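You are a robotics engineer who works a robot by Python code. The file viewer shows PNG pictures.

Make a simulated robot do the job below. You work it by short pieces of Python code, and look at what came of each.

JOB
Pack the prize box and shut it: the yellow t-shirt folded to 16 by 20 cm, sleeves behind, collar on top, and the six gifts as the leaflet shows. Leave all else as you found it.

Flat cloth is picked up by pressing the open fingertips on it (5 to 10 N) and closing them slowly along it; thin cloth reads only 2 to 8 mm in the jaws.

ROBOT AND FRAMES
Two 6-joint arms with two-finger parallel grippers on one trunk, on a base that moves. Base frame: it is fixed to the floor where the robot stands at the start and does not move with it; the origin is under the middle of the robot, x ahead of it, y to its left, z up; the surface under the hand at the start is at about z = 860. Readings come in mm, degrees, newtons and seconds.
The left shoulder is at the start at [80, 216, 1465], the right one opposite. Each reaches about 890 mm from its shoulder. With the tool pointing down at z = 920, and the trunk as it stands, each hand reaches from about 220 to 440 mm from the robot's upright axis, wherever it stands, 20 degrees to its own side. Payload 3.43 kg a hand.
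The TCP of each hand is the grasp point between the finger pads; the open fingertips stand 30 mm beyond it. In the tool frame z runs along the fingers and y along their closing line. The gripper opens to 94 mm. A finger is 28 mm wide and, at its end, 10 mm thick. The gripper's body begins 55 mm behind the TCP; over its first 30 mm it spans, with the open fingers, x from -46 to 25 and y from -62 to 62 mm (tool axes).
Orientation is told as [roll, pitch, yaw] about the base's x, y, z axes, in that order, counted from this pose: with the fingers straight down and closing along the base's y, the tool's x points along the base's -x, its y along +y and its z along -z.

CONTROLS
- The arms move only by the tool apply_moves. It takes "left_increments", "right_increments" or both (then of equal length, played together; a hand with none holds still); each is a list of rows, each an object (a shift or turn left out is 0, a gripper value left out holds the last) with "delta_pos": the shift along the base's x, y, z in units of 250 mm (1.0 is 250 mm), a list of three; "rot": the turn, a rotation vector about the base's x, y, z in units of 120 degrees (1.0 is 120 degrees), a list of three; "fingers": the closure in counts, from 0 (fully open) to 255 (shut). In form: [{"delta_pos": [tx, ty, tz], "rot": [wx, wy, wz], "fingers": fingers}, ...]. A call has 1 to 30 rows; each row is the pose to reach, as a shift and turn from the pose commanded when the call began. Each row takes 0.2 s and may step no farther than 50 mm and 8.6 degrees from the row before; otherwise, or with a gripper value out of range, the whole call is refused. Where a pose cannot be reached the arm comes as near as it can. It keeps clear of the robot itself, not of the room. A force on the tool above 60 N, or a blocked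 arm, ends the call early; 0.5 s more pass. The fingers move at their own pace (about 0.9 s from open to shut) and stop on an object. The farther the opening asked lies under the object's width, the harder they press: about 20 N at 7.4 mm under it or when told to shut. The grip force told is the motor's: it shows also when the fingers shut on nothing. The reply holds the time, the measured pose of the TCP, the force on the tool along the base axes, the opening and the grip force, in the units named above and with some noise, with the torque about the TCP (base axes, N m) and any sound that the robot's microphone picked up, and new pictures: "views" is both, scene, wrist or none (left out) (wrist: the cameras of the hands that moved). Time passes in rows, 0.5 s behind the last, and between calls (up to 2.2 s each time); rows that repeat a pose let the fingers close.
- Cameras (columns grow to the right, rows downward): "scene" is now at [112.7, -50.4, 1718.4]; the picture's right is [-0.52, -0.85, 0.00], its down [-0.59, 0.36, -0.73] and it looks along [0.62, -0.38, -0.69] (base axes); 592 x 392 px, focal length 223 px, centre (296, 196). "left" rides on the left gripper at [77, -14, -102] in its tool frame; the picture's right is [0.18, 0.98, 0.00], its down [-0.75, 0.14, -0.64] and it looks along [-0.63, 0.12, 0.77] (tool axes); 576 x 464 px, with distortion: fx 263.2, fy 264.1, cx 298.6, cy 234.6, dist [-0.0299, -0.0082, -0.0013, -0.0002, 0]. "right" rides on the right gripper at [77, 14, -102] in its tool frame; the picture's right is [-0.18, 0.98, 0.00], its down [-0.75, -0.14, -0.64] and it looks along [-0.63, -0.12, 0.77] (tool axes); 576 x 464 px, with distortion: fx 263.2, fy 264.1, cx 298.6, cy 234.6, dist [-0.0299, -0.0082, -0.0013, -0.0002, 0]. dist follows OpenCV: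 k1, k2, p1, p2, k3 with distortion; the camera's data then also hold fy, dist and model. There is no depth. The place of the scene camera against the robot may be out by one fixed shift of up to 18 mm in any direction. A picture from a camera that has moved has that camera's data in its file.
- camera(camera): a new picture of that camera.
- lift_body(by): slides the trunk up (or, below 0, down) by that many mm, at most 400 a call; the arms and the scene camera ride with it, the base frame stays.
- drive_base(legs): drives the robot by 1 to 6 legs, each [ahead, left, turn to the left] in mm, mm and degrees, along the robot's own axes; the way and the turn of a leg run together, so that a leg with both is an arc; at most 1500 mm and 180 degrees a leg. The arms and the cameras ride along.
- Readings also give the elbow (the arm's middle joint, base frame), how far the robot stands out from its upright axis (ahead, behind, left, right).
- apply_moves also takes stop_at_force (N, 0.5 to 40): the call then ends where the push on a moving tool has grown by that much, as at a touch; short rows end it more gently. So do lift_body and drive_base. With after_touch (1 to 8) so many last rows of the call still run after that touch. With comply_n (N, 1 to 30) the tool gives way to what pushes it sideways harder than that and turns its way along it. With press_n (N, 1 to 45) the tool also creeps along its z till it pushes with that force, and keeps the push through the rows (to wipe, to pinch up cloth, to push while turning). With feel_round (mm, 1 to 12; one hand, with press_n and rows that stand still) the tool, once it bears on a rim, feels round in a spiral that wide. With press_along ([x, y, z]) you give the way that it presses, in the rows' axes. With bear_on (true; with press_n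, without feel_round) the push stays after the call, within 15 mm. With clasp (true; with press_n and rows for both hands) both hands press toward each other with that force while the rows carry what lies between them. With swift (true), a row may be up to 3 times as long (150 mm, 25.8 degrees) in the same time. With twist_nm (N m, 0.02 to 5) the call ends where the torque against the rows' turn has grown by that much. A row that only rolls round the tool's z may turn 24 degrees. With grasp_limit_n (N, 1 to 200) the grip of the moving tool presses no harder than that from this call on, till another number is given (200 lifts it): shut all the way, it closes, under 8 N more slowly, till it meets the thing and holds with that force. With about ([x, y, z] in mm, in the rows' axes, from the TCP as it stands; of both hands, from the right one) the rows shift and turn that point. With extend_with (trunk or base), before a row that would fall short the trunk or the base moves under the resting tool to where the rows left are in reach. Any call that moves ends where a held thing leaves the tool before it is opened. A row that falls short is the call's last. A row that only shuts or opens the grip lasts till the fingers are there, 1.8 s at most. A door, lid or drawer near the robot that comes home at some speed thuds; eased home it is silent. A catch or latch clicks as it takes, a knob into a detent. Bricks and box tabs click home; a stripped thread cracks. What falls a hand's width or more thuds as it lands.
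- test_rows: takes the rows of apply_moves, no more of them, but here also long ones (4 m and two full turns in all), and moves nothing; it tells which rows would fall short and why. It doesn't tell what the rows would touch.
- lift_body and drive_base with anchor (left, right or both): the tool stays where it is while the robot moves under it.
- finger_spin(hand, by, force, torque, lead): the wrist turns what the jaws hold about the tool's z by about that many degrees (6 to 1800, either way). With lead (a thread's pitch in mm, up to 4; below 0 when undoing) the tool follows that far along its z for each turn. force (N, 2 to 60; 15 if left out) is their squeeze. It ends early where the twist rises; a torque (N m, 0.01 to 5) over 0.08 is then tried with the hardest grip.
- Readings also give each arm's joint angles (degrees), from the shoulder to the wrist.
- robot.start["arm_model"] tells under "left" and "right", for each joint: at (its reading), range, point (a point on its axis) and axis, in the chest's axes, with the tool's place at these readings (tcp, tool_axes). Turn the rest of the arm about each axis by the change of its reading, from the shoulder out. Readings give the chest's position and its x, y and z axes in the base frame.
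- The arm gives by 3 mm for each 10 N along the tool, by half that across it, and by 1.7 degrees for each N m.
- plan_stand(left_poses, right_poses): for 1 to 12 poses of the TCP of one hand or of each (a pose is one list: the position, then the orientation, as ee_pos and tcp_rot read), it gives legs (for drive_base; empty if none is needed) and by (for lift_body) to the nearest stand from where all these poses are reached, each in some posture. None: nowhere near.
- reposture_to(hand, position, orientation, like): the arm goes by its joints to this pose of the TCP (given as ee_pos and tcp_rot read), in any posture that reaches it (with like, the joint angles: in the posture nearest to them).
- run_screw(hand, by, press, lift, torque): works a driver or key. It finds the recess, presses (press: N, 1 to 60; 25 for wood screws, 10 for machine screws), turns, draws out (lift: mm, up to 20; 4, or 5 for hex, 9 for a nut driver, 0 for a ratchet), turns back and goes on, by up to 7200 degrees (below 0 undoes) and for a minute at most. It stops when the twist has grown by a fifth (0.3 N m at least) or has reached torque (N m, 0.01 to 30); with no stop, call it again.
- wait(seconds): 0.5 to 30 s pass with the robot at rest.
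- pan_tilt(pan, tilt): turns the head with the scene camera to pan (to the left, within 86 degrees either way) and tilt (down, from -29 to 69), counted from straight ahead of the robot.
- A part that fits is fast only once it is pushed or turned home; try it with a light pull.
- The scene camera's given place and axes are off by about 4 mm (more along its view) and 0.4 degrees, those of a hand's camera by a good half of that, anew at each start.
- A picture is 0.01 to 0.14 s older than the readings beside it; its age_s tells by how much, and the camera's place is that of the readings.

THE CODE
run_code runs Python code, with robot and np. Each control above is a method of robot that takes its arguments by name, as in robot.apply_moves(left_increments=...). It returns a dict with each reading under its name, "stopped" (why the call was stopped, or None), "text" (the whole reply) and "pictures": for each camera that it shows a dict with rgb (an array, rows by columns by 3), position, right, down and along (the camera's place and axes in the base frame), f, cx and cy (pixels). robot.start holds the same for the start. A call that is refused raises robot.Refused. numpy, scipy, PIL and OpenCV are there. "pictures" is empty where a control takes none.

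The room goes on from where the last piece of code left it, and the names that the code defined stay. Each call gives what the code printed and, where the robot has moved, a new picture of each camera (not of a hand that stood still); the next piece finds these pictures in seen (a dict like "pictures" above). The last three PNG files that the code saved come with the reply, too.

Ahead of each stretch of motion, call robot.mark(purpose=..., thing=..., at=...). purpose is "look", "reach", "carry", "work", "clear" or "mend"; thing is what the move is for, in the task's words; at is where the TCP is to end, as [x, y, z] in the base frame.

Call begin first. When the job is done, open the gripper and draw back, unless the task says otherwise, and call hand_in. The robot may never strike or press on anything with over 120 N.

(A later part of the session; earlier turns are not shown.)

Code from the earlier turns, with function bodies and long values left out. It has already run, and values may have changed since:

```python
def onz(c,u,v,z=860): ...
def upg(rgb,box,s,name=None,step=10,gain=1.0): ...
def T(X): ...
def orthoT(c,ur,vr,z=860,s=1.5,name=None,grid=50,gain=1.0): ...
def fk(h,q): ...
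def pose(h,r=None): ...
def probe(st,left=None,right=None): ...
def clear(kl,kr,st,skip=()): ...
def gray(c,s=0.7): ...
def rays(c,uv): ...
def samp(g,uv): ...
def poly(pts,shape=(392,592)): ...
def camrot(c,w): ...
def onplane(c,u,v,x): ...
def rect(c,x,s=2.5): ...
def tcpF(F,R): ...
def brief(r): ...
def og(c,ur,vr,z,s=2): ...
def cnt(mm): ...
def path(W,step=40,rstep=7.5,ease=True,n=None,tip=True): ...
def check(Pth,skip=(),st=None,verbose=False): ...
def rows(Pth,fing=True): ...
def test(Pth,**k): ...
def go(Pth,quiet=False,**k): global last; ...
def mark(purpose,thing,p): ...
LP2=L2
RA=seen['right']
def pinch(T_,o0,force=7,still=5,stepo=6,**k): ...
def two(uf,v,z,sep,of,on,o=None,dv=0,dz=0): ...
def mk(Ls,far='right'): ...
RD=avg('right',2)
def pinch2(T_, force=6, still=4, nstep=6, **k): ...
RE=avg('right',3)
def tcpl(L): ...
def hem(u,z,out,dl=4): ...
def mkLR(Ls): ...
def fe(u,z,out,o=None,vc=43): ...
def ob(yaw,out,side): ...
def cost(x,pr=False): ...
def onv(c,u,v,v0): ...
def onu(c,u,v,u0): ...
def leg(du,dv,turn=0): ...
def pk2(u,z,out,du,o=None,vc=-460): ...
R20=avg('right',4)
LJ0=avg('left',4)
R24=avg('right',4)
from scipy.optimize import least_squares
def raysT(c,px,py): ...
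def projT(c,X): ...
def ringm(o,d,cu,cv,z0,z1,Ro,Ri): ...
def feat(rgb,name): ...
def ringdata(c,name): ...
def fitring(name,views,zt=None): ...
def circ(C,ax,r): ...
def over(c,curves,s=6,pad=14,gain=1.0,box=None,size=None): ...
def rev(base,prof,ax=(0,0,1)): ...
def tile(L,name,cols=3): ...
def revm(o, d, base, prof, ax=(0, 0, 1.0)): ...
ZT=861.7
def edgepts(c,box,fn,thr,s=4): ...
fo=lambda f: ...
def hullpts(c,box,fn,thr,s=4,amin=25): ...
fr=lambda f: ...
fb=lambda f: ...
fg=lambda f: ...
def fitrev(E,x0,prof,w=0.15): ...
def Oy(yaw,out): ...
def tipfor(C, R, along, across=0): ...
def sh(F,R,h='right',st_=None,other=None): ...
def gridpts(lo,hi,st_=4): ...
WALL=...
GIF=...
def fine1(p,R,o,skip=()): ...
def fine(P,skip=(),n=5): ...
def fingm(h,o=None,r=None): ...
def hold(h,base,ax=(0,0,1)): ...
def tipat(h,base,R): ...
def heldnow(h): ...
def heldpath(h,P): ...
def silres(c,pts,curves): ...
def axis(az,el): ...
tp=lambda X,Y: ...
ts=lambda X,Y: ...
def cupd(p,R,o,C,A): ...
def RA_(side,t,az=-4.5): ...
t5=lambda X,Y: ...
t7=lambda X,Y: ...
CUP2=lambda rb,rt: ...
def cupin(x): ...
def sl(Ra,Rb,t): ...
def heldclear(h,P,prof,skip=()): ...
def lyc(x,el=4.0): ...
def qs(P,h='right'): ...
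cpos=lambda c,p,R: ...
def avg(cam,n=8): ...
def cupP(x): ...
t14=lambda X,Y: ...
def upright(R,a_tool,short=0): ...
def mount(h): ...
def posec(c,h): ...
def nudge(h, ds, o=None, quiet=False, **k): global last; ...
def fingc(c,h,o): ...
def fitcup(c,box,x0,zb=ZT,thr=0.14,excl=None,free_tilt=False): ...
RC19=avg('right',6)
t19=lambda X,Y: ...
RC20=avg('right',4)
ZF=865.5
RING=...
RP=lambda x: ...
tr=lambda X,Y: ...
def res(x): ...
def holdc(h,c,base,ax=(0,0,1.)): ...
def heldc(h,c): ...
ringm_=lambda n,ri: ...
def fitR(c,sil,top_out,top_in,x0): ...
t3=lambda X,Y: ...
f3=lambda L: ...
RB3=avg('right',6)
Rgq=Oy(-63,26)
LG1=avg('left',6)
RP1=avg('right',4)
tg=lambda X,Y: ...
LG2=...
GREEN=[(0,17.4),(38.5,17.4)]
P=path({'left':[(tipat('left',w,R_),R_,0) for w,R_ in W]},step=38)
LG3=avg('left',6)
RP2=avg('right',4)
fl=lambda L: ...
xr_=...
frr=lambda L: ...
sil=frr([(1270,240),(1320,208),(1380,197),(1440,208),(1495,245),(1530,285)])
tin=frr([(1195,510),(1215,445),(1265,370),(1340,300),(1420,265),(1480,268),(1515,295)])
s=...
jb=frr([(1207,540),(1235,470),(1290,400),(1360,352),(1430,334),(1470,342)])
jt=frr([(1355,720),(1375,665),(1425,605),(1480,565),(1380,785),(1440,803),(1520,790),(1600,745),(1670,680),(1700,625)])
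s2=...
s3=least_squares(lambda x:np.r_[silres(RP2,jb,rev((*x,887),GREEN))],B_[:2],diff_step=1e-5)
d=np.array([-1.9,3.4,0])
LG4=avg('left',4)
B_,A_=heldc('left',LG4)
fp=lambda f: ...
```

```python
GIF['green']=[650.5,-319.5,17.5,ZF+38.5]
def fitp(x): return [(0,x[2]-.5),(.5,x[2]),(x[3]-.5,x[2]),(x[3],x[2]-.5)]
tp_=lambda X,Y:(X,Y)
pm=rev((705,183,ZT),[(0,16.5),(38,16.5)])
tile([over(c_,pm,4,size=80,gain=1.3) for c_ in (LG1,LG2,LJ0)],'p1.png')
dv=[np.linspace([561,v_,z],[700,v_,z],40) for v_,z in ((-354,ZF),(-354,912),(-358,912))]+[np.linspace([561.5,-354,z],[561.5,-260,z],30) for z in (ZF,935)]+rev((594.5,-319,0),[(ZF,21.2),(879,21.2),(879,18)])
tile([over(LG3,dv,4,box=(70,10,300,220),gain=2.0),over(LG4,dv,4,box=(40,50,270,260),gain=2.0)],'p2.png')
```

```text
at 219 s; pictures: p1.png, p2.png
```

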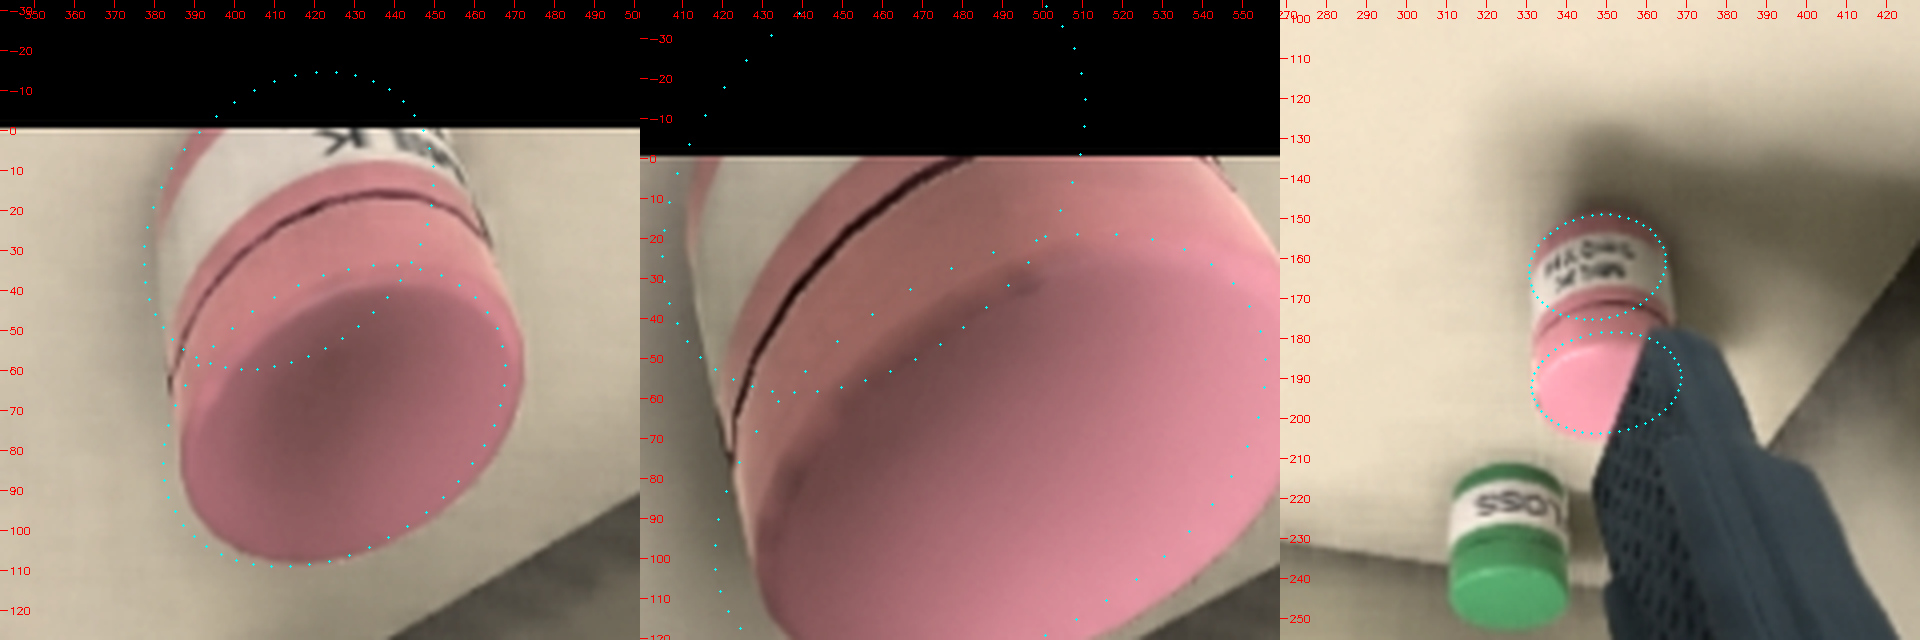

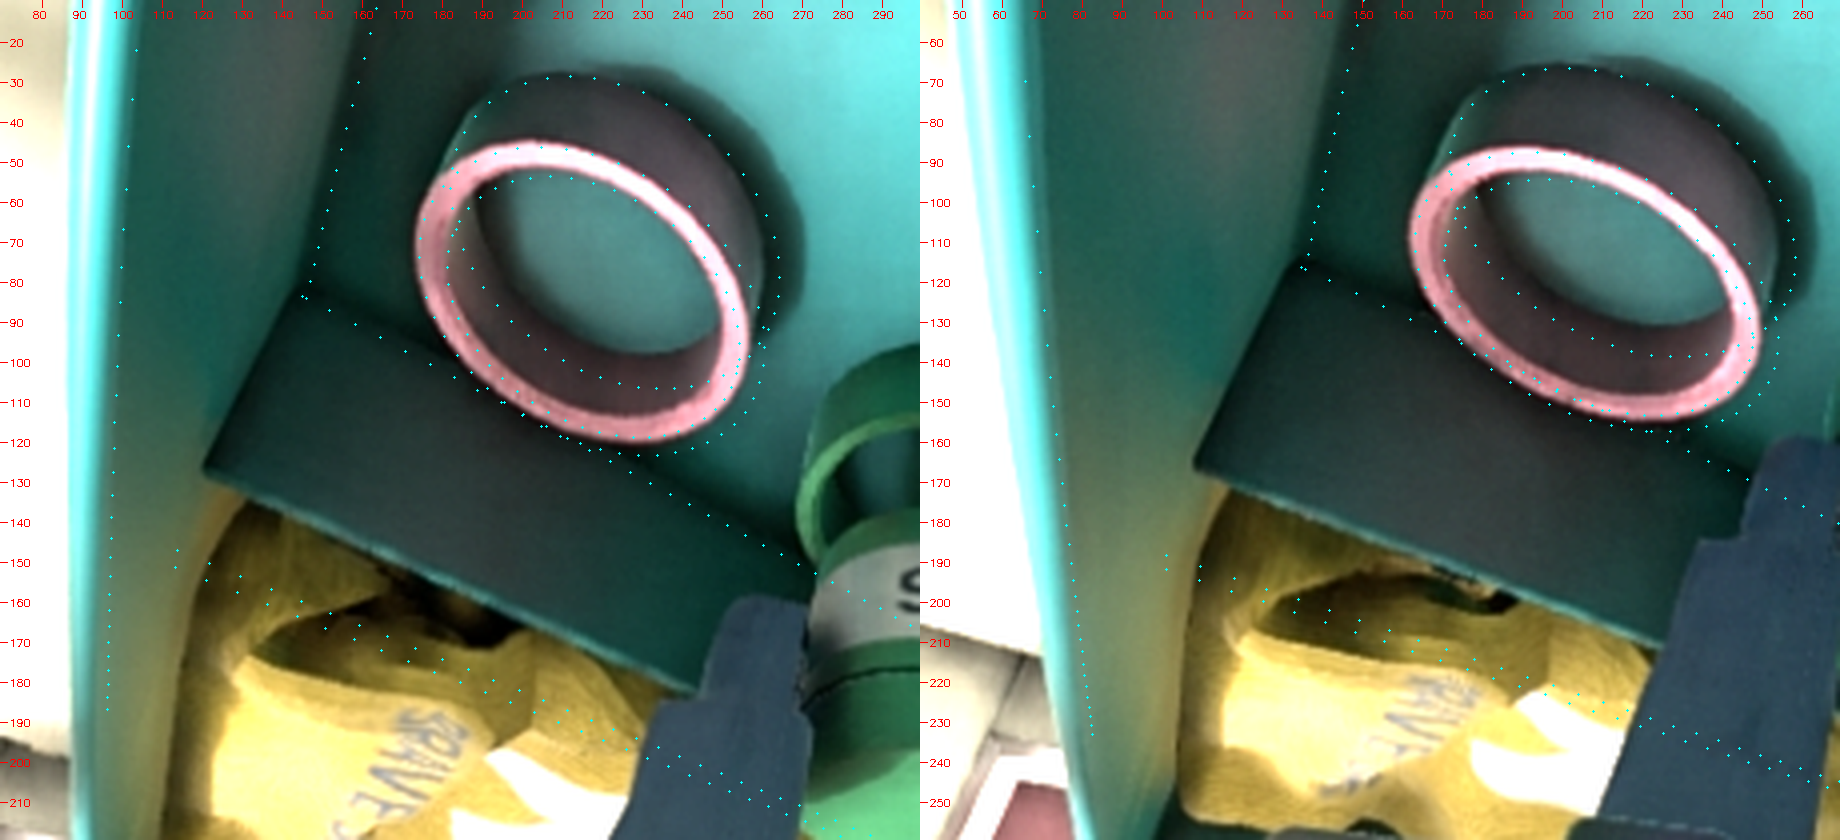

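```python
print(onv(LG3,121,126,-352.5),onv(LG4,108.5,165.5,-352.5),T(onz(LG3,144.5,80.5,ZF)),T(onz(LG4,133.5,113.5,ZF)))
WALL['div']=((557,-359,860),(797,-353.5,900))
GIF['pink']=[704.5,184,16.2,ZT+39]
RING['pink']=(594.5,-319.5,21); RING['green']=(650.5,-319.5,22.2)
Rpp=Oy(55,13); Fpp=tipfor((704.5,184,ZT+32),Rpp,7.5); Rpq=Oy(0,13); Fpq=tipfor((594.5,-319,ZF+32),Rpq,7.5)
for F_,R_ in ((Fpp,Rpp),(Fpq,Rpq)): sh(F_,R_,'left'); fine({'left':tcpl([(F_,R_,39)])},skip=('pink',))
p,R=pose('left'); F0=p+30*R[:,2]
W=[(F0+[-3,6,30],R,43),((640,-285,958),sl(R,Rpp,0.04),44),((635,-170,965),sl(R,Rpp,0.28),46),((655,20,950),sl(R,Rpp,0.7),48),((688,160,932),sl(R,Rpp,0.98),50),(Fpp-36*Rpp[:,2],Rpp,50)]
P=path({'left':W},step=42,rstep=8)
P['left']=[(p,R,42)]+P['left']
test(P); fine(P); print([(p_+30*R_[:,2]).round().tolist() for p_,R_,o in P['left']])
```

```text
[ 560.1 -352.5  899.9] [ 560.1 -352.5  900.1] [ 560.4 -352.1  865.5] [ 560.2 -352.2  865.5]
[705. 185. 886.] l [  5.  30.  57.  -9. -77.  42.] mg 25 D 634| r [ 19.   3. 110.   2. -99.  -9.] mg 16 D 453| [('l-wallL', 30), ('l-switch', 34), ('r-board', 56)]
 fine left [('lwall', (13.0, 0)), ('floor', (21.2, 0)), ('rwall', (69.0, 0)), ('left', (281.7, 0)), ('front', (296.6, 0))]
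[ 596. -319.  890.] l [-50.  24.  67.  -9. -81.  41.] mg 34 D 609| r [ 19.   3. 110.   2. -99.  -9.] mg 16 D 453| [('l-chest', 47), ('r-board', 56), ('arms', 57)]
 fine left [('div', (4.6, 0)), ('Rpink', (9.2, 0)), ('front', (9.8, 0)), ('floor', (25.0, 0)), ('green', (27.4, 0))]
rows 19 margins {'left': (np.float64(23.9), 14, [-4.0, 15.0, 0.0, 90.0, -5.0, -91.0, 28.0])} jump 11 [('l-switch', (20, 18)), ('l-wallL', (36, 18)), ('l-ledge', (43, 17)), ('r-board', (56, 0))]
every row is in reach
 fine left [('green', (3.3, 0)), ('Rgreen', (4.6, 0)), ('Rpink', (4.8, 0)), ('div', (8.1, 0)), ('blue', (12.5, 0))]
[[651.0, -320.0, 889.0], [648.0, -316.0, 913.0], [642.0, -297.0, 949.0], [638.0, -261.0, 961.0], [636.0, -229.0, 963.0], [635.0, -199.0, 965.0], [635.0, -169.0, 965.0], [636.0, -138.0, 964.0], [638.0, -108.0, 963.0], [641.0, -78.0, 960.0], [645.0, -48.0, 957.0], [649.0, -18.0, 954.0], [654.0, 13.0, 951.0], [659.0, 44.0, 948.0], [664.0, 74.0, 945.0], [671.0, 105.0, 942.0], [681.0, 141.0, 936.0], [693.0, 169.0, 928.0], [701.0, 179.0, 921.0]]
at 219 s; pictures: scene
```

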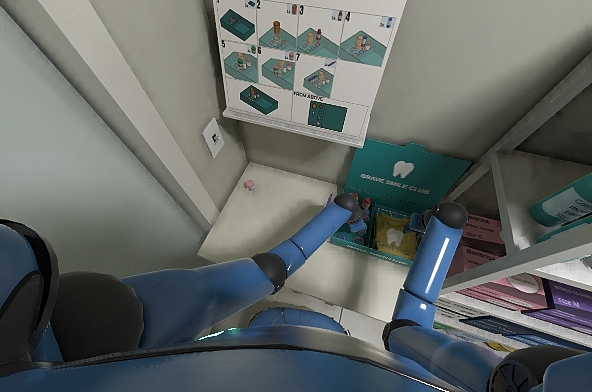

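```python
mark('reach','pink milk-teeth jar',Fpp-30*Rpp[:,2])
go(P)
LK1=avg('left',6); PINK=[(0,16.2),(39,16.2)]
e1=hullpts(LK1,(255,95,345,210),fp,0.075)
s=least_squares(lambda x:silres(LK1,e1,rev((x[0],x[1],ZT),fitp(x))),[704.5,184,16.2,39],diff_step=1e-5,loss='soft_l1'); xp=s.x; print(xp.round(1),np.std(s.fun).round(2))
tile([over(LK1,rev((xp[0],xp[1],ZT),[(0,xp[2]),(xp[3],xp[2])]),6,size=62,gain=1.3)],'o.png')
```

```text
t=224.1 stopped=None stand=[ 120.7 -217.7    9.4 1464.4]
 left: tcp [696.7 173.8 949.2] tip [700.2 179.4 919.9] rpyT [  0.5 -12.7  55.1] F [1.6, 1.4, 0.5] open 48.0 grip 0.1 q [4.4, 28.5, 0.0, 65.6, -8.7, -84.8, 41.2]
 right: tcp [ 642.7 -477.8  995.7] tip [ 649.8 -477.8  966.6] rpyT [  0.  -13.8  -0. ] F [1.8, 0.6, 0.1] open 32.0 grip 0.1 q [19.4, 3.1, 0.0, 110.0, 2.4, -99.4, -9.1]
 left joints allow a turn about the tool's z of: [210.0, -130.0]
[703.3 179.6  15.8  43.1] 0.28
at 224 s; pictures: scene, left, o.png
```

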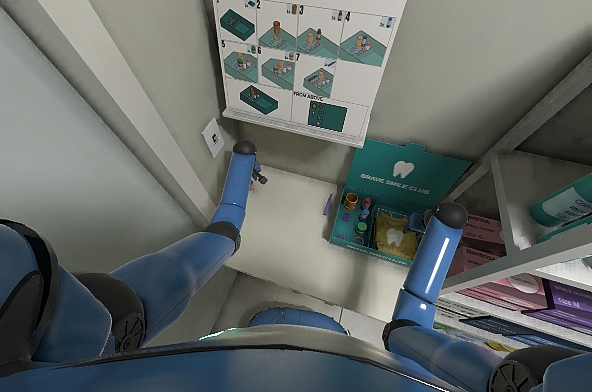

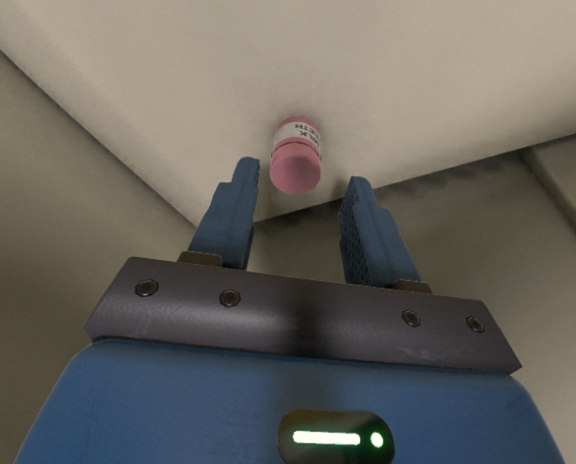

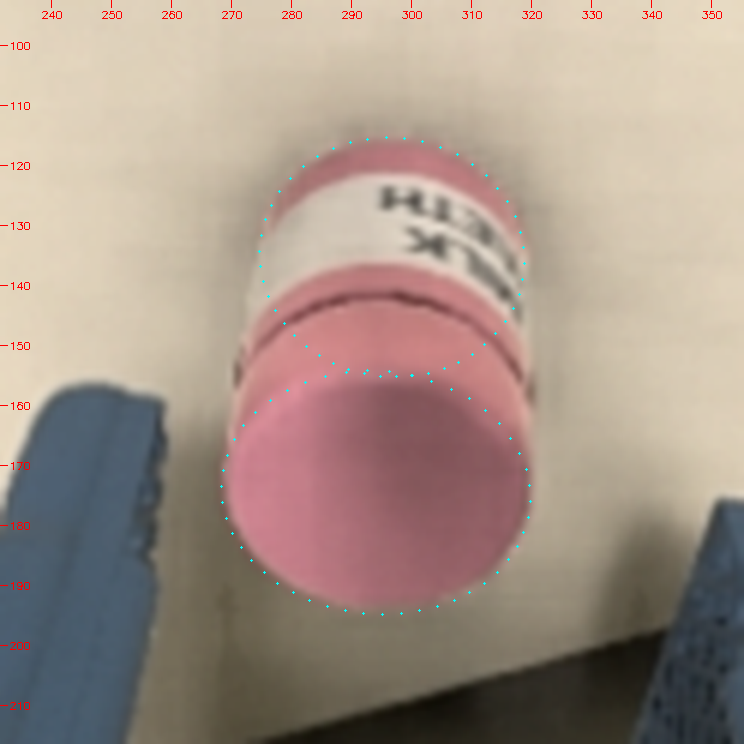

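```python
Cp=np.array([xp[0],xp[1],ZT])-0.8*Rpp[:,1]; GIF['pink']=[Cp[0],Cp[1],16,ZT+42]; PINK=[(0,16),(42,16)]
Fpp=tipfor(Cp+[0,0,34],Rpp,8)
P=path({'left':[(Fpp-14*Rpp[:,2],Rpp,44),(Fpp,Rpp,42)]},step=16); check(P); fine(P,n=3)
P['left']+=tcpl([(Fpp,Rpp,42),(Fpp,Rpp,0)])
go(P,grasp_limit_n=10)
LK2=avg('left',6)
e1=hullpts(LK2,(262,110,338,165),fp,0.075)
s=least_squares(lambda x:silres(LK2,e1[e1[:,1]<150],rev((x[0],x[1],ZT),[(0,15.4),(.5,15.9),(42,15.9)])),xp[:2],diff_step=1e-5,loss='soft_l1'); xp2=s.x; print(xp2.round(1),np.std(s.fun).round(2))
tile([over(LK2,rev((xp2[0],xp2[1],ZT),PINK),6,size=62,gain=1.3)],'o.png')
```

```text
rows 4 margins {'left': (np.float64(26.5), 3, [5.0, 30.0, 0.0, 58.0, -9.0, -78.0, 42.0])} jump 3 [('l-switch', (24, 0)), ('l-wallL', (35, 3)), ('l-ledge', (52, 0)), ('r-board', (56, 0))]
 fine left [('pink', (4.9, 2)), ('lwall', (17.8, 3)), ('floor', (22.8, 3))]
t=226.6 stopped=None stand=[ 120.5 -217.4    9.4 1464.4]
 left: tcp [701.7 174.5 916.6] tip [705.8 180.  887.4] rpyT [ -0.4 -13.2  55. ] F [0.7, 1.2, 0.6] open 31.2 grip 9.6 q [4.4, 29.6, 0.0, 57.8, -8.5, -77.3, 42.0]
 right: tcp [ 642.6 -477.7  995.9] tip [ 649.8 -477.7  966.8] rpyT [  0.  -13.8  -0. ] F [1.7, 0.7, 0.2] open 32.0 grip 0.1 q [19.4, 3.1, 0.0, 110.0, 2.4, -99.4, -9.1]
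 left joints allow a turn about the tool's z of: [210.0, -130.0]
[704.2 180.1] 0.06
at 227 s; pictures: scene, left, o.png
```

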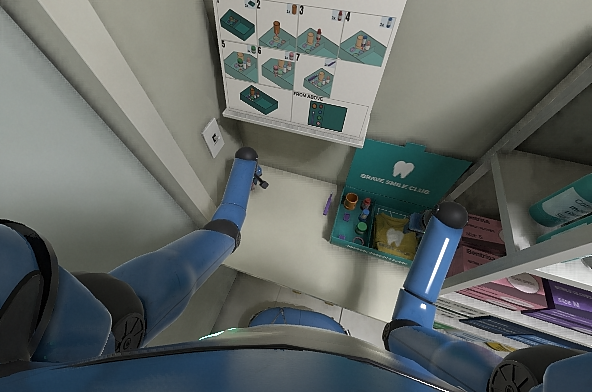

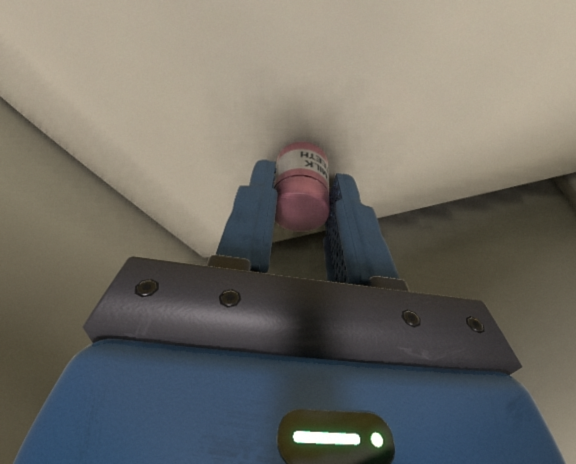

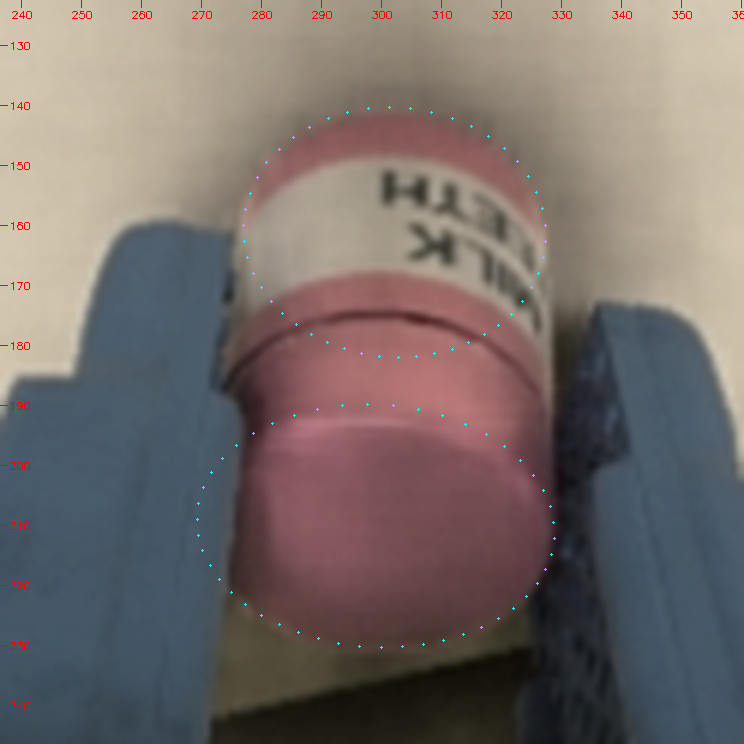

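```python
holdc('left',LK2,(xp2[0],xp2[1],ZT)); GIF.pop('pink')
W=[((698,168,885),Oy(54,13)),((660,70,915),Oy(42,14)),((625,-70,945),Oy(24,16)),((608,-185,955),Oy(9,17)),((602,-262,949),Oy(2,16)),((597,-308,910),Rpq),((595.5,-319,885.5),Rpq)]
P=path({'left':[(tipat('left',w,R_),R_,0) for w,R_ in W]},step=38)
test(P); fine({'left':[(p_,R_,31.2) for p_,R_,o in P['left']]}); heldclear('left',P,PINK); heldpath('left',P)
fine({'left':tcpl([(tipat('left',(594.5,-319,ZF),Rpq),Rpq,37)])})
```

```text
held [ 6.   1.2 55.4] [-0.226 -0.009 -0.974]
rows 17 margins {'left': (np.float64(16.1), 9, [-32.0, 11.0, 0.0, 101.0, -10.0, -99.0, 35.0])} jump 9 [('l-switch', (32, 0)), ('l-wallL', (43, 0)), ('l-chest', (43, 13)), ('arms', (48, 15))]
every row is in reach
 fine left [('div', (11.4, 16)), ('front', (14.0, 16)), ('lwall', (26.6, 0)), ('green', (28.4, 16)), ('Rpink', (30.5, 16))]
 held [('left', (17.3, 12)), ('front', (18.0, 16)), ('floor', (18.3, 0)), ('div', (18.5, 16)), ('green', (21.1, 15))]
 held base [[700, 172, 880], [687, 144, 897], [674, 111, 906], [663, 78, 913], [652, 45, 921], [643, 11, 930], [635, -23, 937], [627, -58, 943], [621, -93, 948], [615, -129, 952], [610, -166, 955], [607, -202, 955], [604, -238, 952], [601, -274, 945], [598, -301, 920], [596, -315, 897], [596, -319, 886]]
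 fine left [('div', (4.8, 0)), ('front', (8.6, 0)), ('Rpink', (10.5, 0)), ('floor', (26.5, 0)), ('green', (28.3, 0))]
at 227 s; pictures: scene
```

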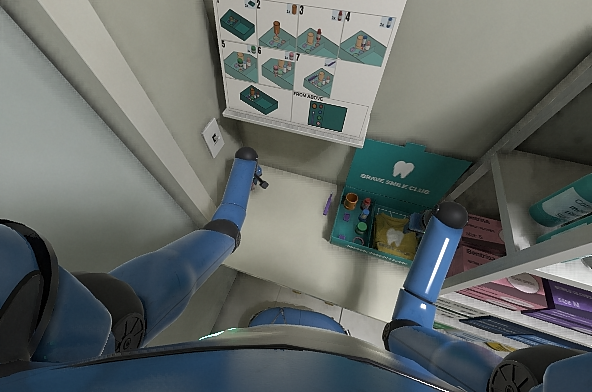

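```python
W[-1]=((594,-318,885.5),Rpq)
P=path({'left':[(tipat('left',w,R_),R_,0) for w,R_ in W]},step=38)
mark('carry','pink milk-teeth jar',tipat('left',(594,-318,ZF),Rpq)-30*Rpq[:,2])
go(P)
LK3=avg('left',6); B_,A_=heldc('left',LK3); print(B_,A_)
RP3=avg('right',6)
tile([over(LK3,rev(B_,PINK,A_)+rev((593.5,-318,0),[(879,21),(879,18)])+[np.linspace([561,-352.3,900],[700,-352.3,900],40)],5,box=(215,95,385,260),gain=1.7),over(RP3,rev(B_+[0.3,-5.3,0],PINK,A_)+rev((594.3,-323.7,0),[(878,21),(878,18)]),7,box=(466,0,576,110),gain=1.3)],'o.png')
```

```text
t=230.3 stopped=None stand=[ 120.4 -217.5    9.4 1464.4]
 left: tcp [ 586.7 -319.4  940.8] tip [ 593.3 -319.3  911.5] rpyT [  0.2 -12.7  -0.1] F [1.7, 0.8, 1.6] open 31.2 grip 10.1 q [-50.6, 24.1, 0.0, 71.2, -8.4, -85.8, 40.7]
 right: tcp [ 642.5 -477.6  995.9] tip [ 649.7 -477.6  966.8] rpyT [ -0.  -13.8   0.1] F [2.2, 0.8, 0.1] open 32.0 grip 0.1 q [19.4, 3.1, 0.0, 110.0, 2.4, -99.4, -9.1]
 left joints allow a turn about the tool's z of: [210.0, -130.0]
[ 592.36569658 -318.21474186  885.8992178 ] [ 0.00698344 -0.00913633  0.99996567]
at 230 s; pictures: scene, left, o.png
```

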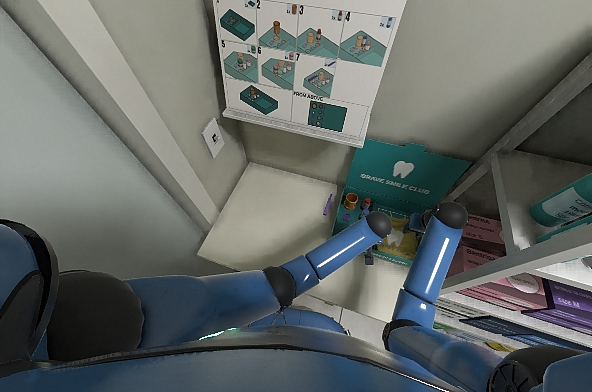

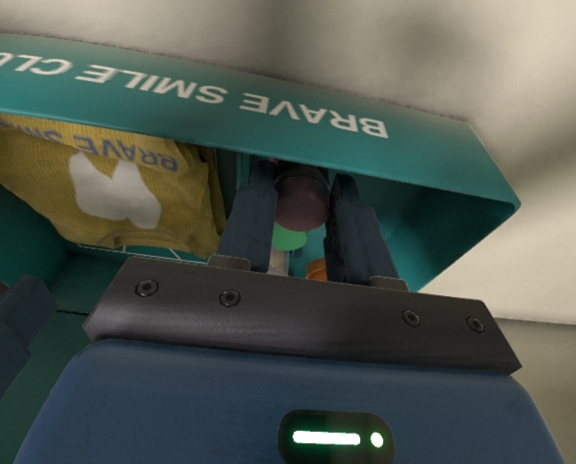

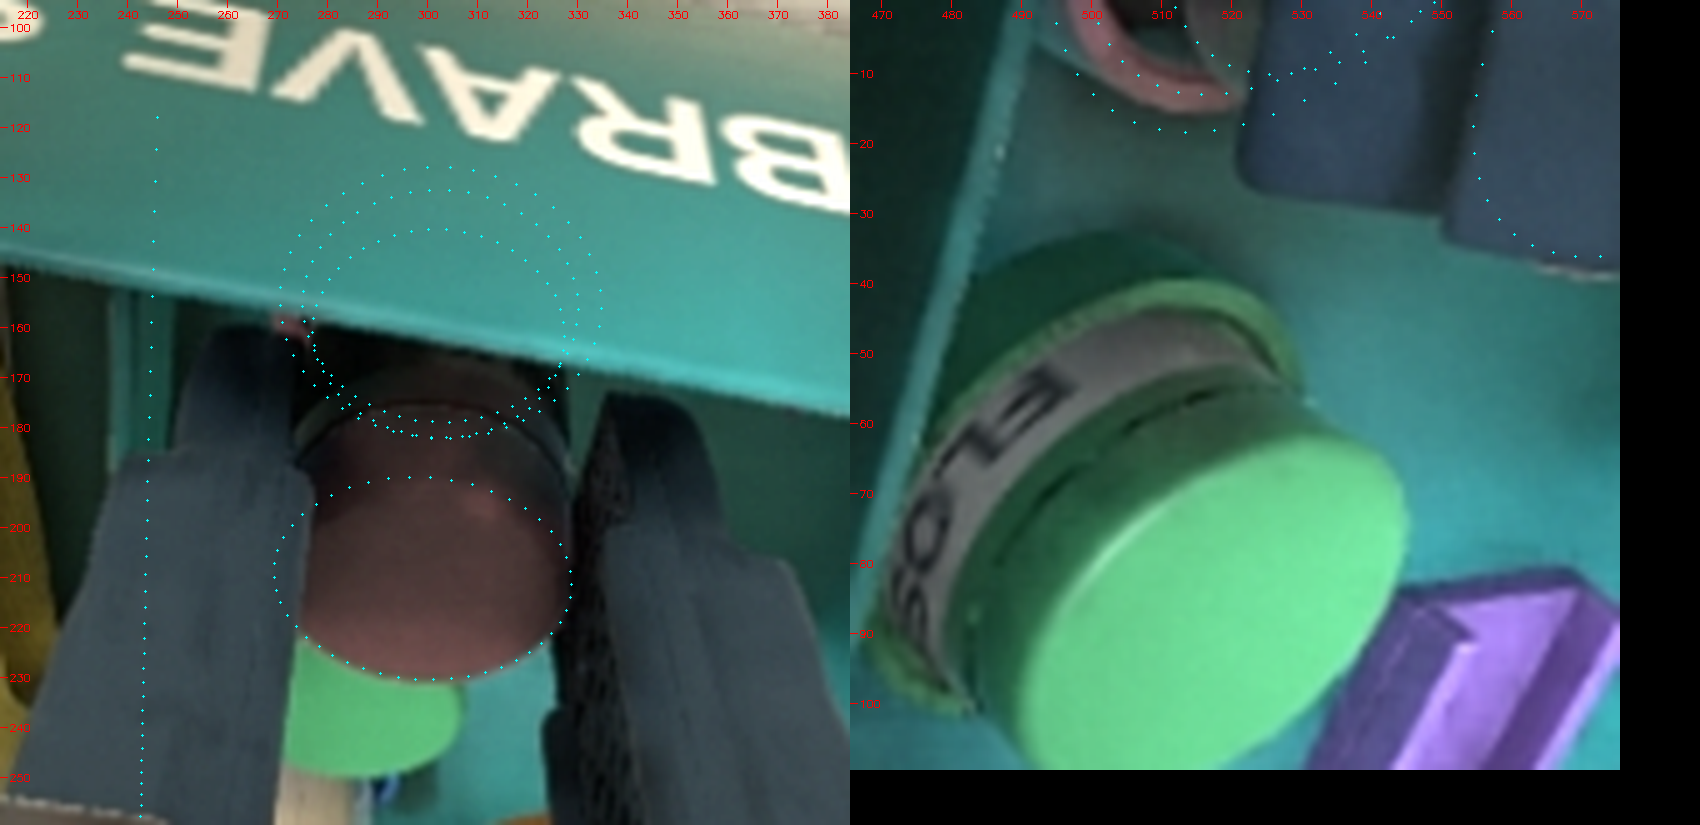

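```python
print('green far edge',T(onz(LK3,285,249.8,904)),'expected 667.3; wall top inner',T(onz(LK3,300,163.5,935)),T(onz(LG3,100,100,935)),T(onz(LG4,72,140,935)))
d=np.array([1.1,-0.4,0])
nudge('left',[d+[0,0,-3],d+[0,0,-7],d+[0,0,-12],d+[0,0,-17],d+[0,0,-20],d+[0,0,-22]],stop_at_force=5)
LK4=avg('left',4); B_,A_=heldc('left',LK4); print(B_,A_)
RP4=avg('right',4)
tile([over(LK4,rev(B_,PINK,A_)[-1:],5,box=(235,130,375,260),gain=2.2),upg(RP4['rgb'],(466,0,576,110),6,gain=1.4)],'o.png')
```

```text
green far edge [ 665.6 -317.7  904. ] expected 667.3; wall top inner [ 556.1 -324.6  935. ] [ 561.8 -295.   935. ] [ 561.6 -281.1  935. ]
t=231.6 stopped=stopped in row 4 (left hand): the force on the tool changed by as much as was asked; the commanded pose now lies on the row's line, as far along as the tool got stand=[ 121.2 -217.7    9.4 1464.3]
 left: tcp [ 589.2 -320.3  934.1] tip [ 595.7 -320.2  904.8] rpyT [  0.2 -12.6  -0.1] F [0.2, -0.3, 0.7] open 31.2 grip 9.6 q [-50.5, 24.5, 0.0, 69.4, -8.4, -84.4, 40.9]
 right: tcp [ 643.1 -477.8  995.5] tip [ 650.2 -477.8  966.4] rpyT [  0.  -13.8  -0. ] F [2.3, 1.0, -0.6] open 32.0 grip 0.1 q [19.4, 3.1, 0.0, 110.0, 2.4, -99.5, -9.1]
 left joints allow a turn about the tool's z of: [210.0, -130.0]
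 stopped in row 4 (left hand): the force on the tool changed by as much as was asked; the commanded pose now lies on the row's line, as far along as the tool got
[ 594.65807517 -319.30911202  879.32192258] [ 0.00777747 -0.00901085  0.99992562]
at 232 s; pictures: scene, left, o.png
```

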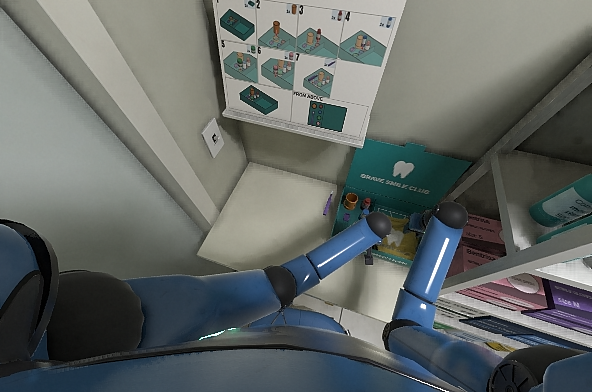

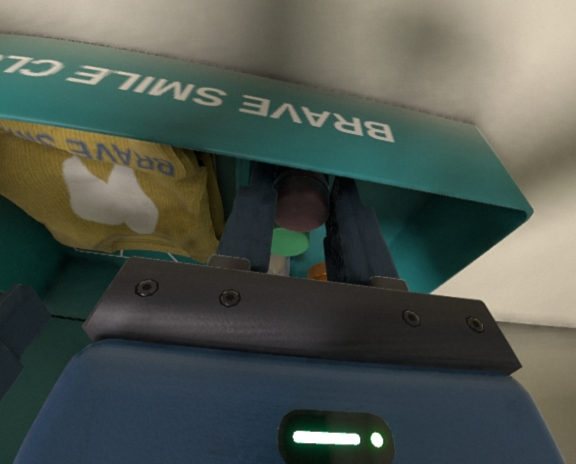

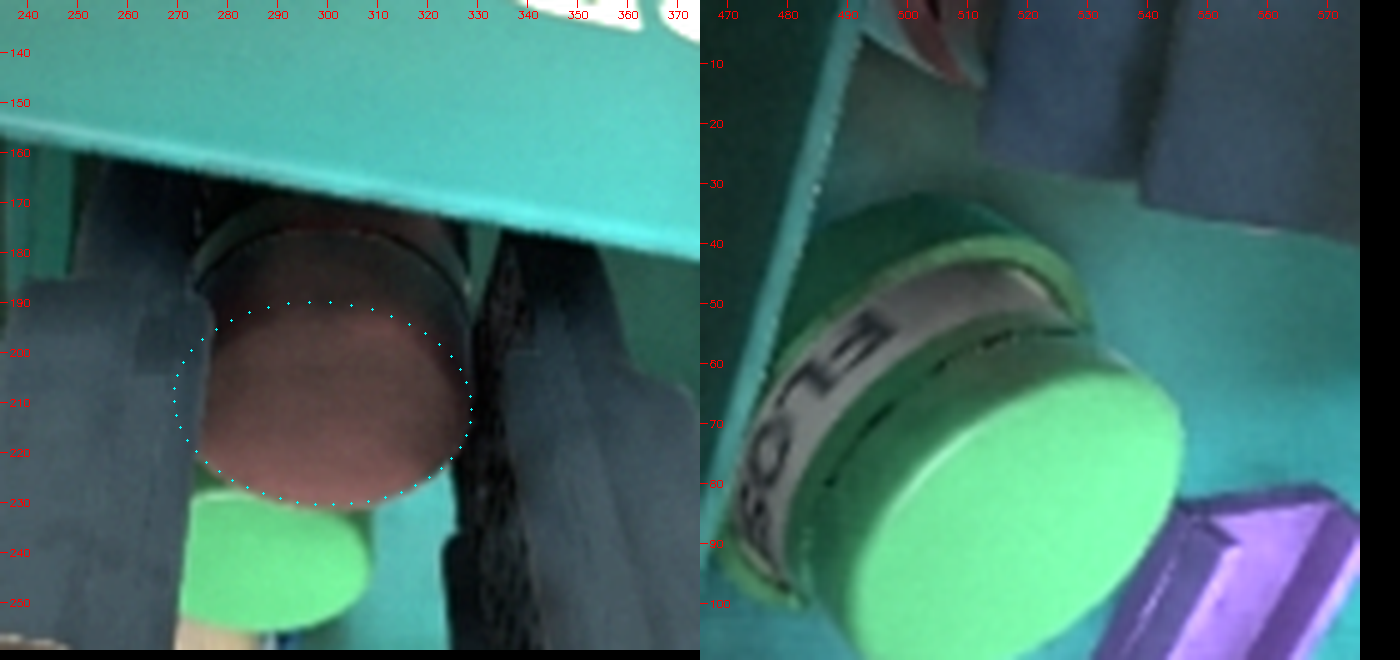

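```python
i1=upg(RP1['rgb'],(485,0,560,30),14,gain=1.2,step=5); i2=upg(RP3['rgb'],(485,0,560,30),14,gain=2.0,step=5); i3=upg(RP4['rgb'],(485,0,560,30),14,gain=2.0,step=5)
tile([i1,i2,i3],'o.png',1)
for c_ in (RP1,RP3,RP4): print(T(np.array(c_['position'])))
tile([upg(LK4['rgb'],(262,215,320,262),12,gain=1.3,step=5),upg(LK3['rgb'],(262,140,300,187),12,gain=3,step=5)],'o2.png',2)
```

```text
[ 544.4 -462.4 1076.3]
[ 544.4 -462.2 1076.3]
[ 544.8 -462.4 1076. ]
at 232 s; pictures: o.png, o2.png
```

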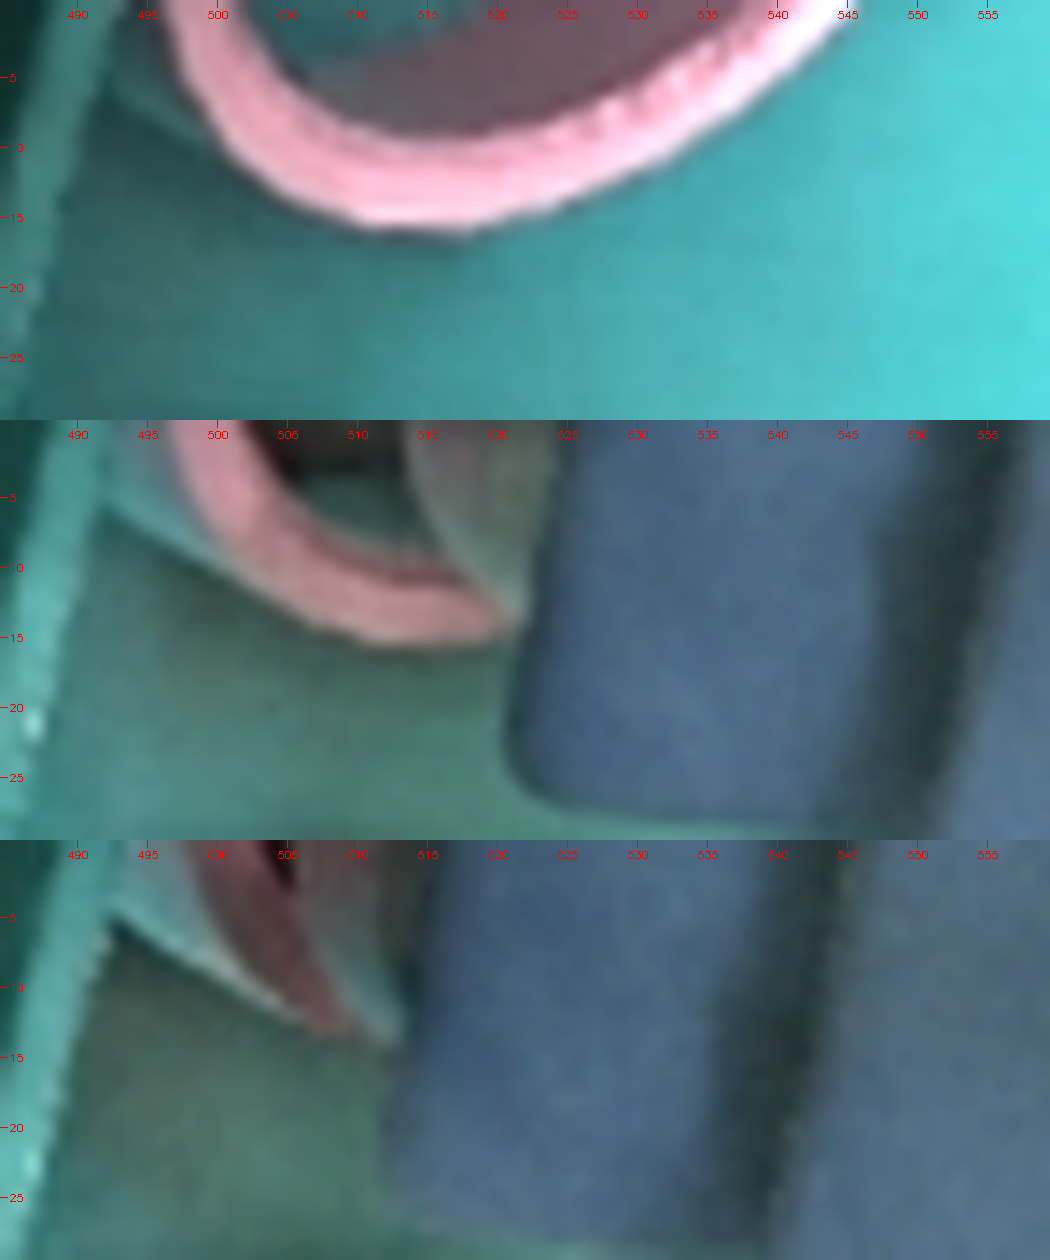

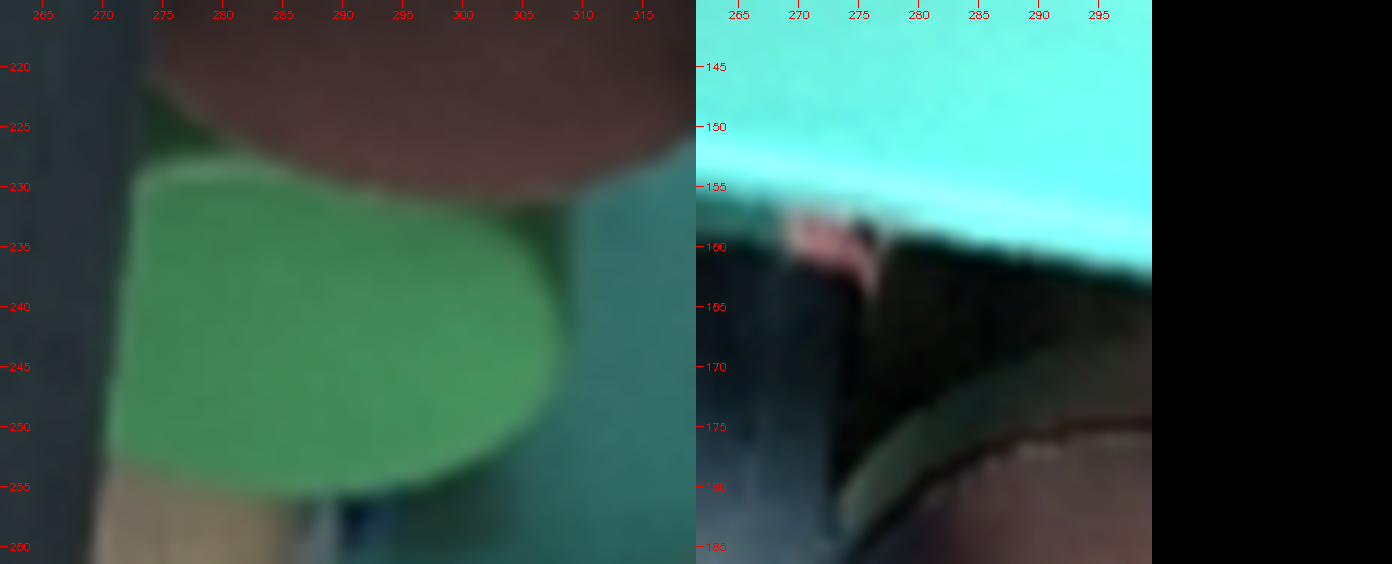

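```python
fz=lambda L,Y0=0:[(485+X/14-0.5,(Y-Y0)/14-0.5) for X,Y in L]
ro=fz([(165,5),(180,70),(215,140),(280,200),(350,226),(430,235),(520,220),(620,180),(720,120),(800,62),(858,8)]); ri=fz([(238,5),(262,60),(310,108),(380,135),(450,139),(540,122),(630,85),(700,40),(740,8)])
cz=lambda x,z,r:rev((x[0],x[1],0),[(z,r),(z+.01,r)])
s=least_squares(lambda x:np.r_[silres(RP1,ro,cz(x,878.3,x[2])),silres(RP1,ri,cz(x,878.3,x[2]-3))],[594,-324,20.5],diff_step=1e-5); rg=s.x; print('ring',rg.round(1),np.std(s.fun).round(2))
j3=fz([(403,425),(405,465),(420,510),(450,555),(490,595)],420); j4=fz([(298,845),(300,900),(315,955),(345,1000),(385,1038)],840)
dd=np.array([2.3,-1.1])
s=least_squares(lambda x:np.r_[silres(RP3,j3,cz(x-dd,885.2,15.6)),silres(RP4,j4,cz(x,878.6,15.6))],[595,-325],diff_step=1e-5); print('jar now',s.x.round(1),np.std(s.fun).round(2),'ring-jar',(rg[:2]-s.x).round(1))
for c_,j,z in ((RP3,j3,885.2),(RP4,j4,878.6)):
    s=least_squares(lambda x:silres(c_,j,cz(x,z,15.6)),[595,-325],diff_step=1e-5); print(s.x.round(1),np.std(s.fun).round(2))
print('left cam ring edges',T(onz(LK3,268.7,159,879)),T(onz(LK3,274,158.5,879)))
gt=[(262+X/12-0.5,215+Y/12-0.5) for X,Y in [(140,180),(220,165),(480,220),(540,270),(562,345),(540,415),(470,470),(380,497),(290,500),(200,487),(120,460)]]
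s=least_squares(lambda x:silres(LK4,gt,cz(x,x[2],17.3)),[650,-319,904],diff_step=1e-5); print('green top in left cam',s.x.round(1),np.std(s.fun).round(2))
s=least_squares(lambda x:silres(LK4,gt,cz(x,904,17.3)),[650,-319],diff_step=1e-5); print('green top in left cam',s.x.round(1),np.std(s.fun).round(2))
```

```text
ring [ 593.9 -324.7   19.7] 0.66
jar now [ 598.5 -321.8] 0.25 ring-jar [-4.6 -2.9]
[ 595.8 -321.1] 0.12
[ 598.7 -321.5] 0.11
left cam ring edges [ 599.3 -339.7  879. ] [ 598.1 -336.3  879. ]
green top in left cam [ 646.6 -321.1  906. ] 0.18
green top in left cam [ 649.4 -320.6] 0.2
at 232 s; pictures: none, as the robot has not moved
```

```python
d=np.array([-2.9,-1.6,0])
nudge('left',[d*0.3+[0,0,1.5],d+[0,0,1.5],d+[0,0,-2],d+[0,0,-6],d+[0,0,-10],d+[0,0,-13],d+[0,0,-15]],stop_at_force=5)
LK5=avg('left',4); B_,A_=heldc('left',LK5); print(B_,A_)
RP5=avg('right',4)
tile([over(LK5,rev(B_,PINK,A_)[-1:],5,box=(235,130,375,260),gain=2.2),upg(RP5['rgb'],(466,0,576,110),6,gain=1.6)],'o.png')
```

```text
t=233.2 stopped=None stand=[ 120.3 -217.5    9.4 1464.4]
 left: tcp [ 585.6 -321.1  920.4] tip [ 592.2 -321.   891.1] rpyT [  0.2 -12.7  -0.1] F [-0.5, 2.0, 2.6] open 31.2 grip 9.7 q [-50.8, 24.4, 0.0, 67.0, -8.5, -82.0, 41.6]
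 right: tcp [ 642.5 -477.7  996. ] tip [ 649.7 -477.7  966.9] rpyT [  0.  -13.8  -0. ] F [2.2, 0.9, -0.4] open 32.0 grip 0.0 q [19.4, 3.1, 0.0, 110.0, 2.4, -99.4, -9.1]
 left joints allow a turn about the tool's z of: [210.0, -130.0]
[ 591.12272293 -320.03812648  865.60377798] [ 0.0070987  -0.00922385  0.99988614]
at 233 s; pictures: scene, left, o.png
```

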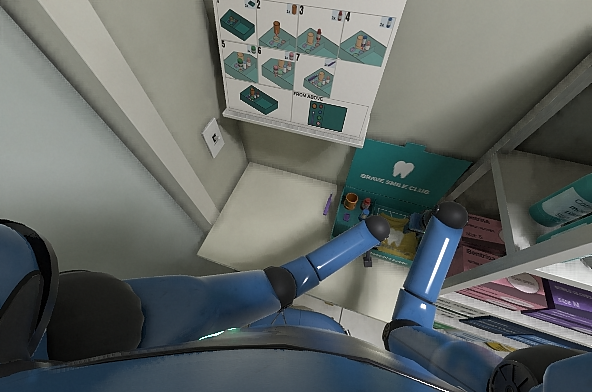

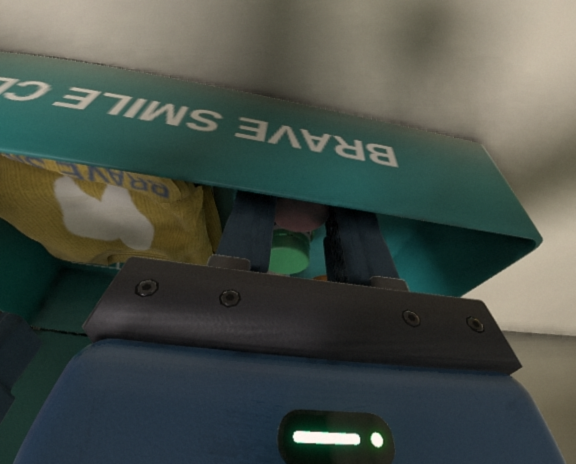

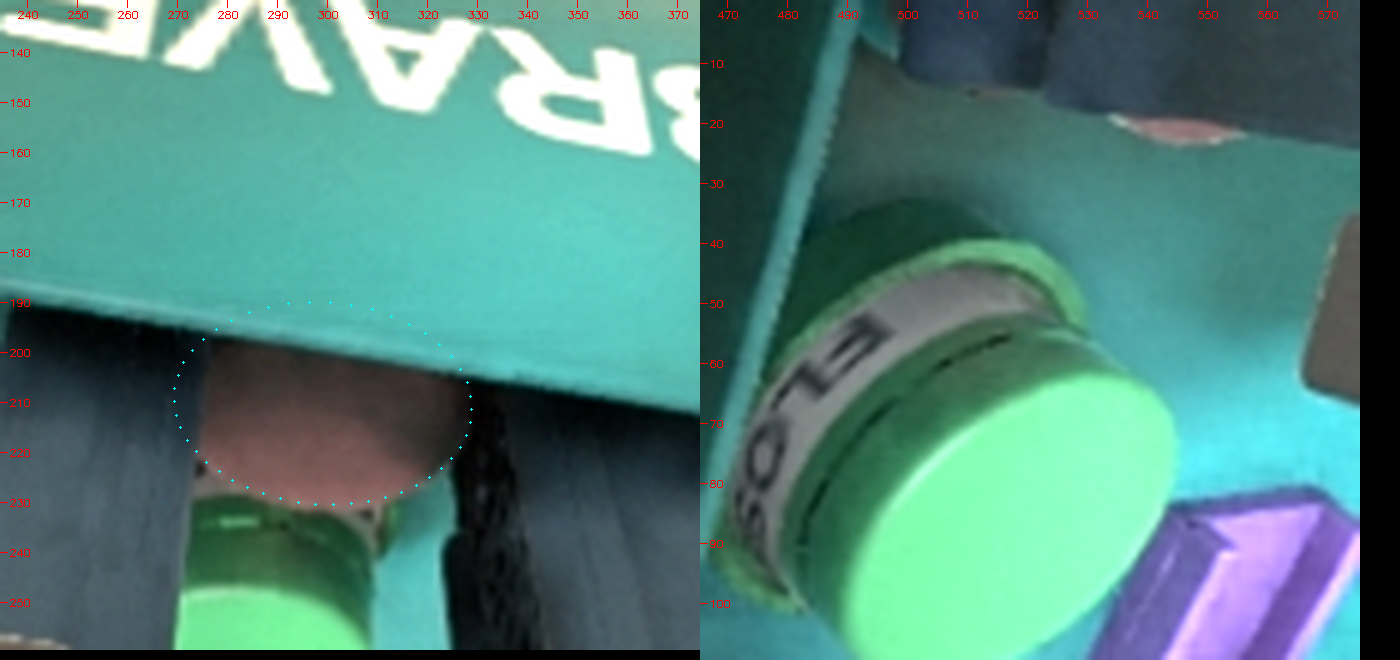

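```python
GIF['pink']=[592.5,-320.5,16,ZF+42]
A1=[orthoT(c_,(650,830),(-200,-135),z=869,s=5,gain=1.3,grid=10) for c_ in (RA,RD,RE,LP2)]
A2=[orthoT(c_,(560,740),(-292,-227),z=878,s=5,gain=1.5,grid=10) for c_ in (RC19,RC20,RB3,R24)]
tile(A1,'o.png',4); tile(A2,'o2.png',4)
for c_ in (RA,RD,RE,LP2,RC19,RC20,RB3,R24): print(T(np.array(c_['position'])))
```

```text
[669.1 -61.4 999.9]
[ 634.8  -66.7 1014.8]
[ 636.6  -44.2 1010.3]
[ 511.8  -66.9 1103.1]
[ 708.7 -334.3 1057.2]
[ 710.9 -333.7 1038.8]
[ 606.4 -306.  1038.1]
[ 598.3 -415.5 1076.1]
at 233 s; pictures: o.png, o2.png
```

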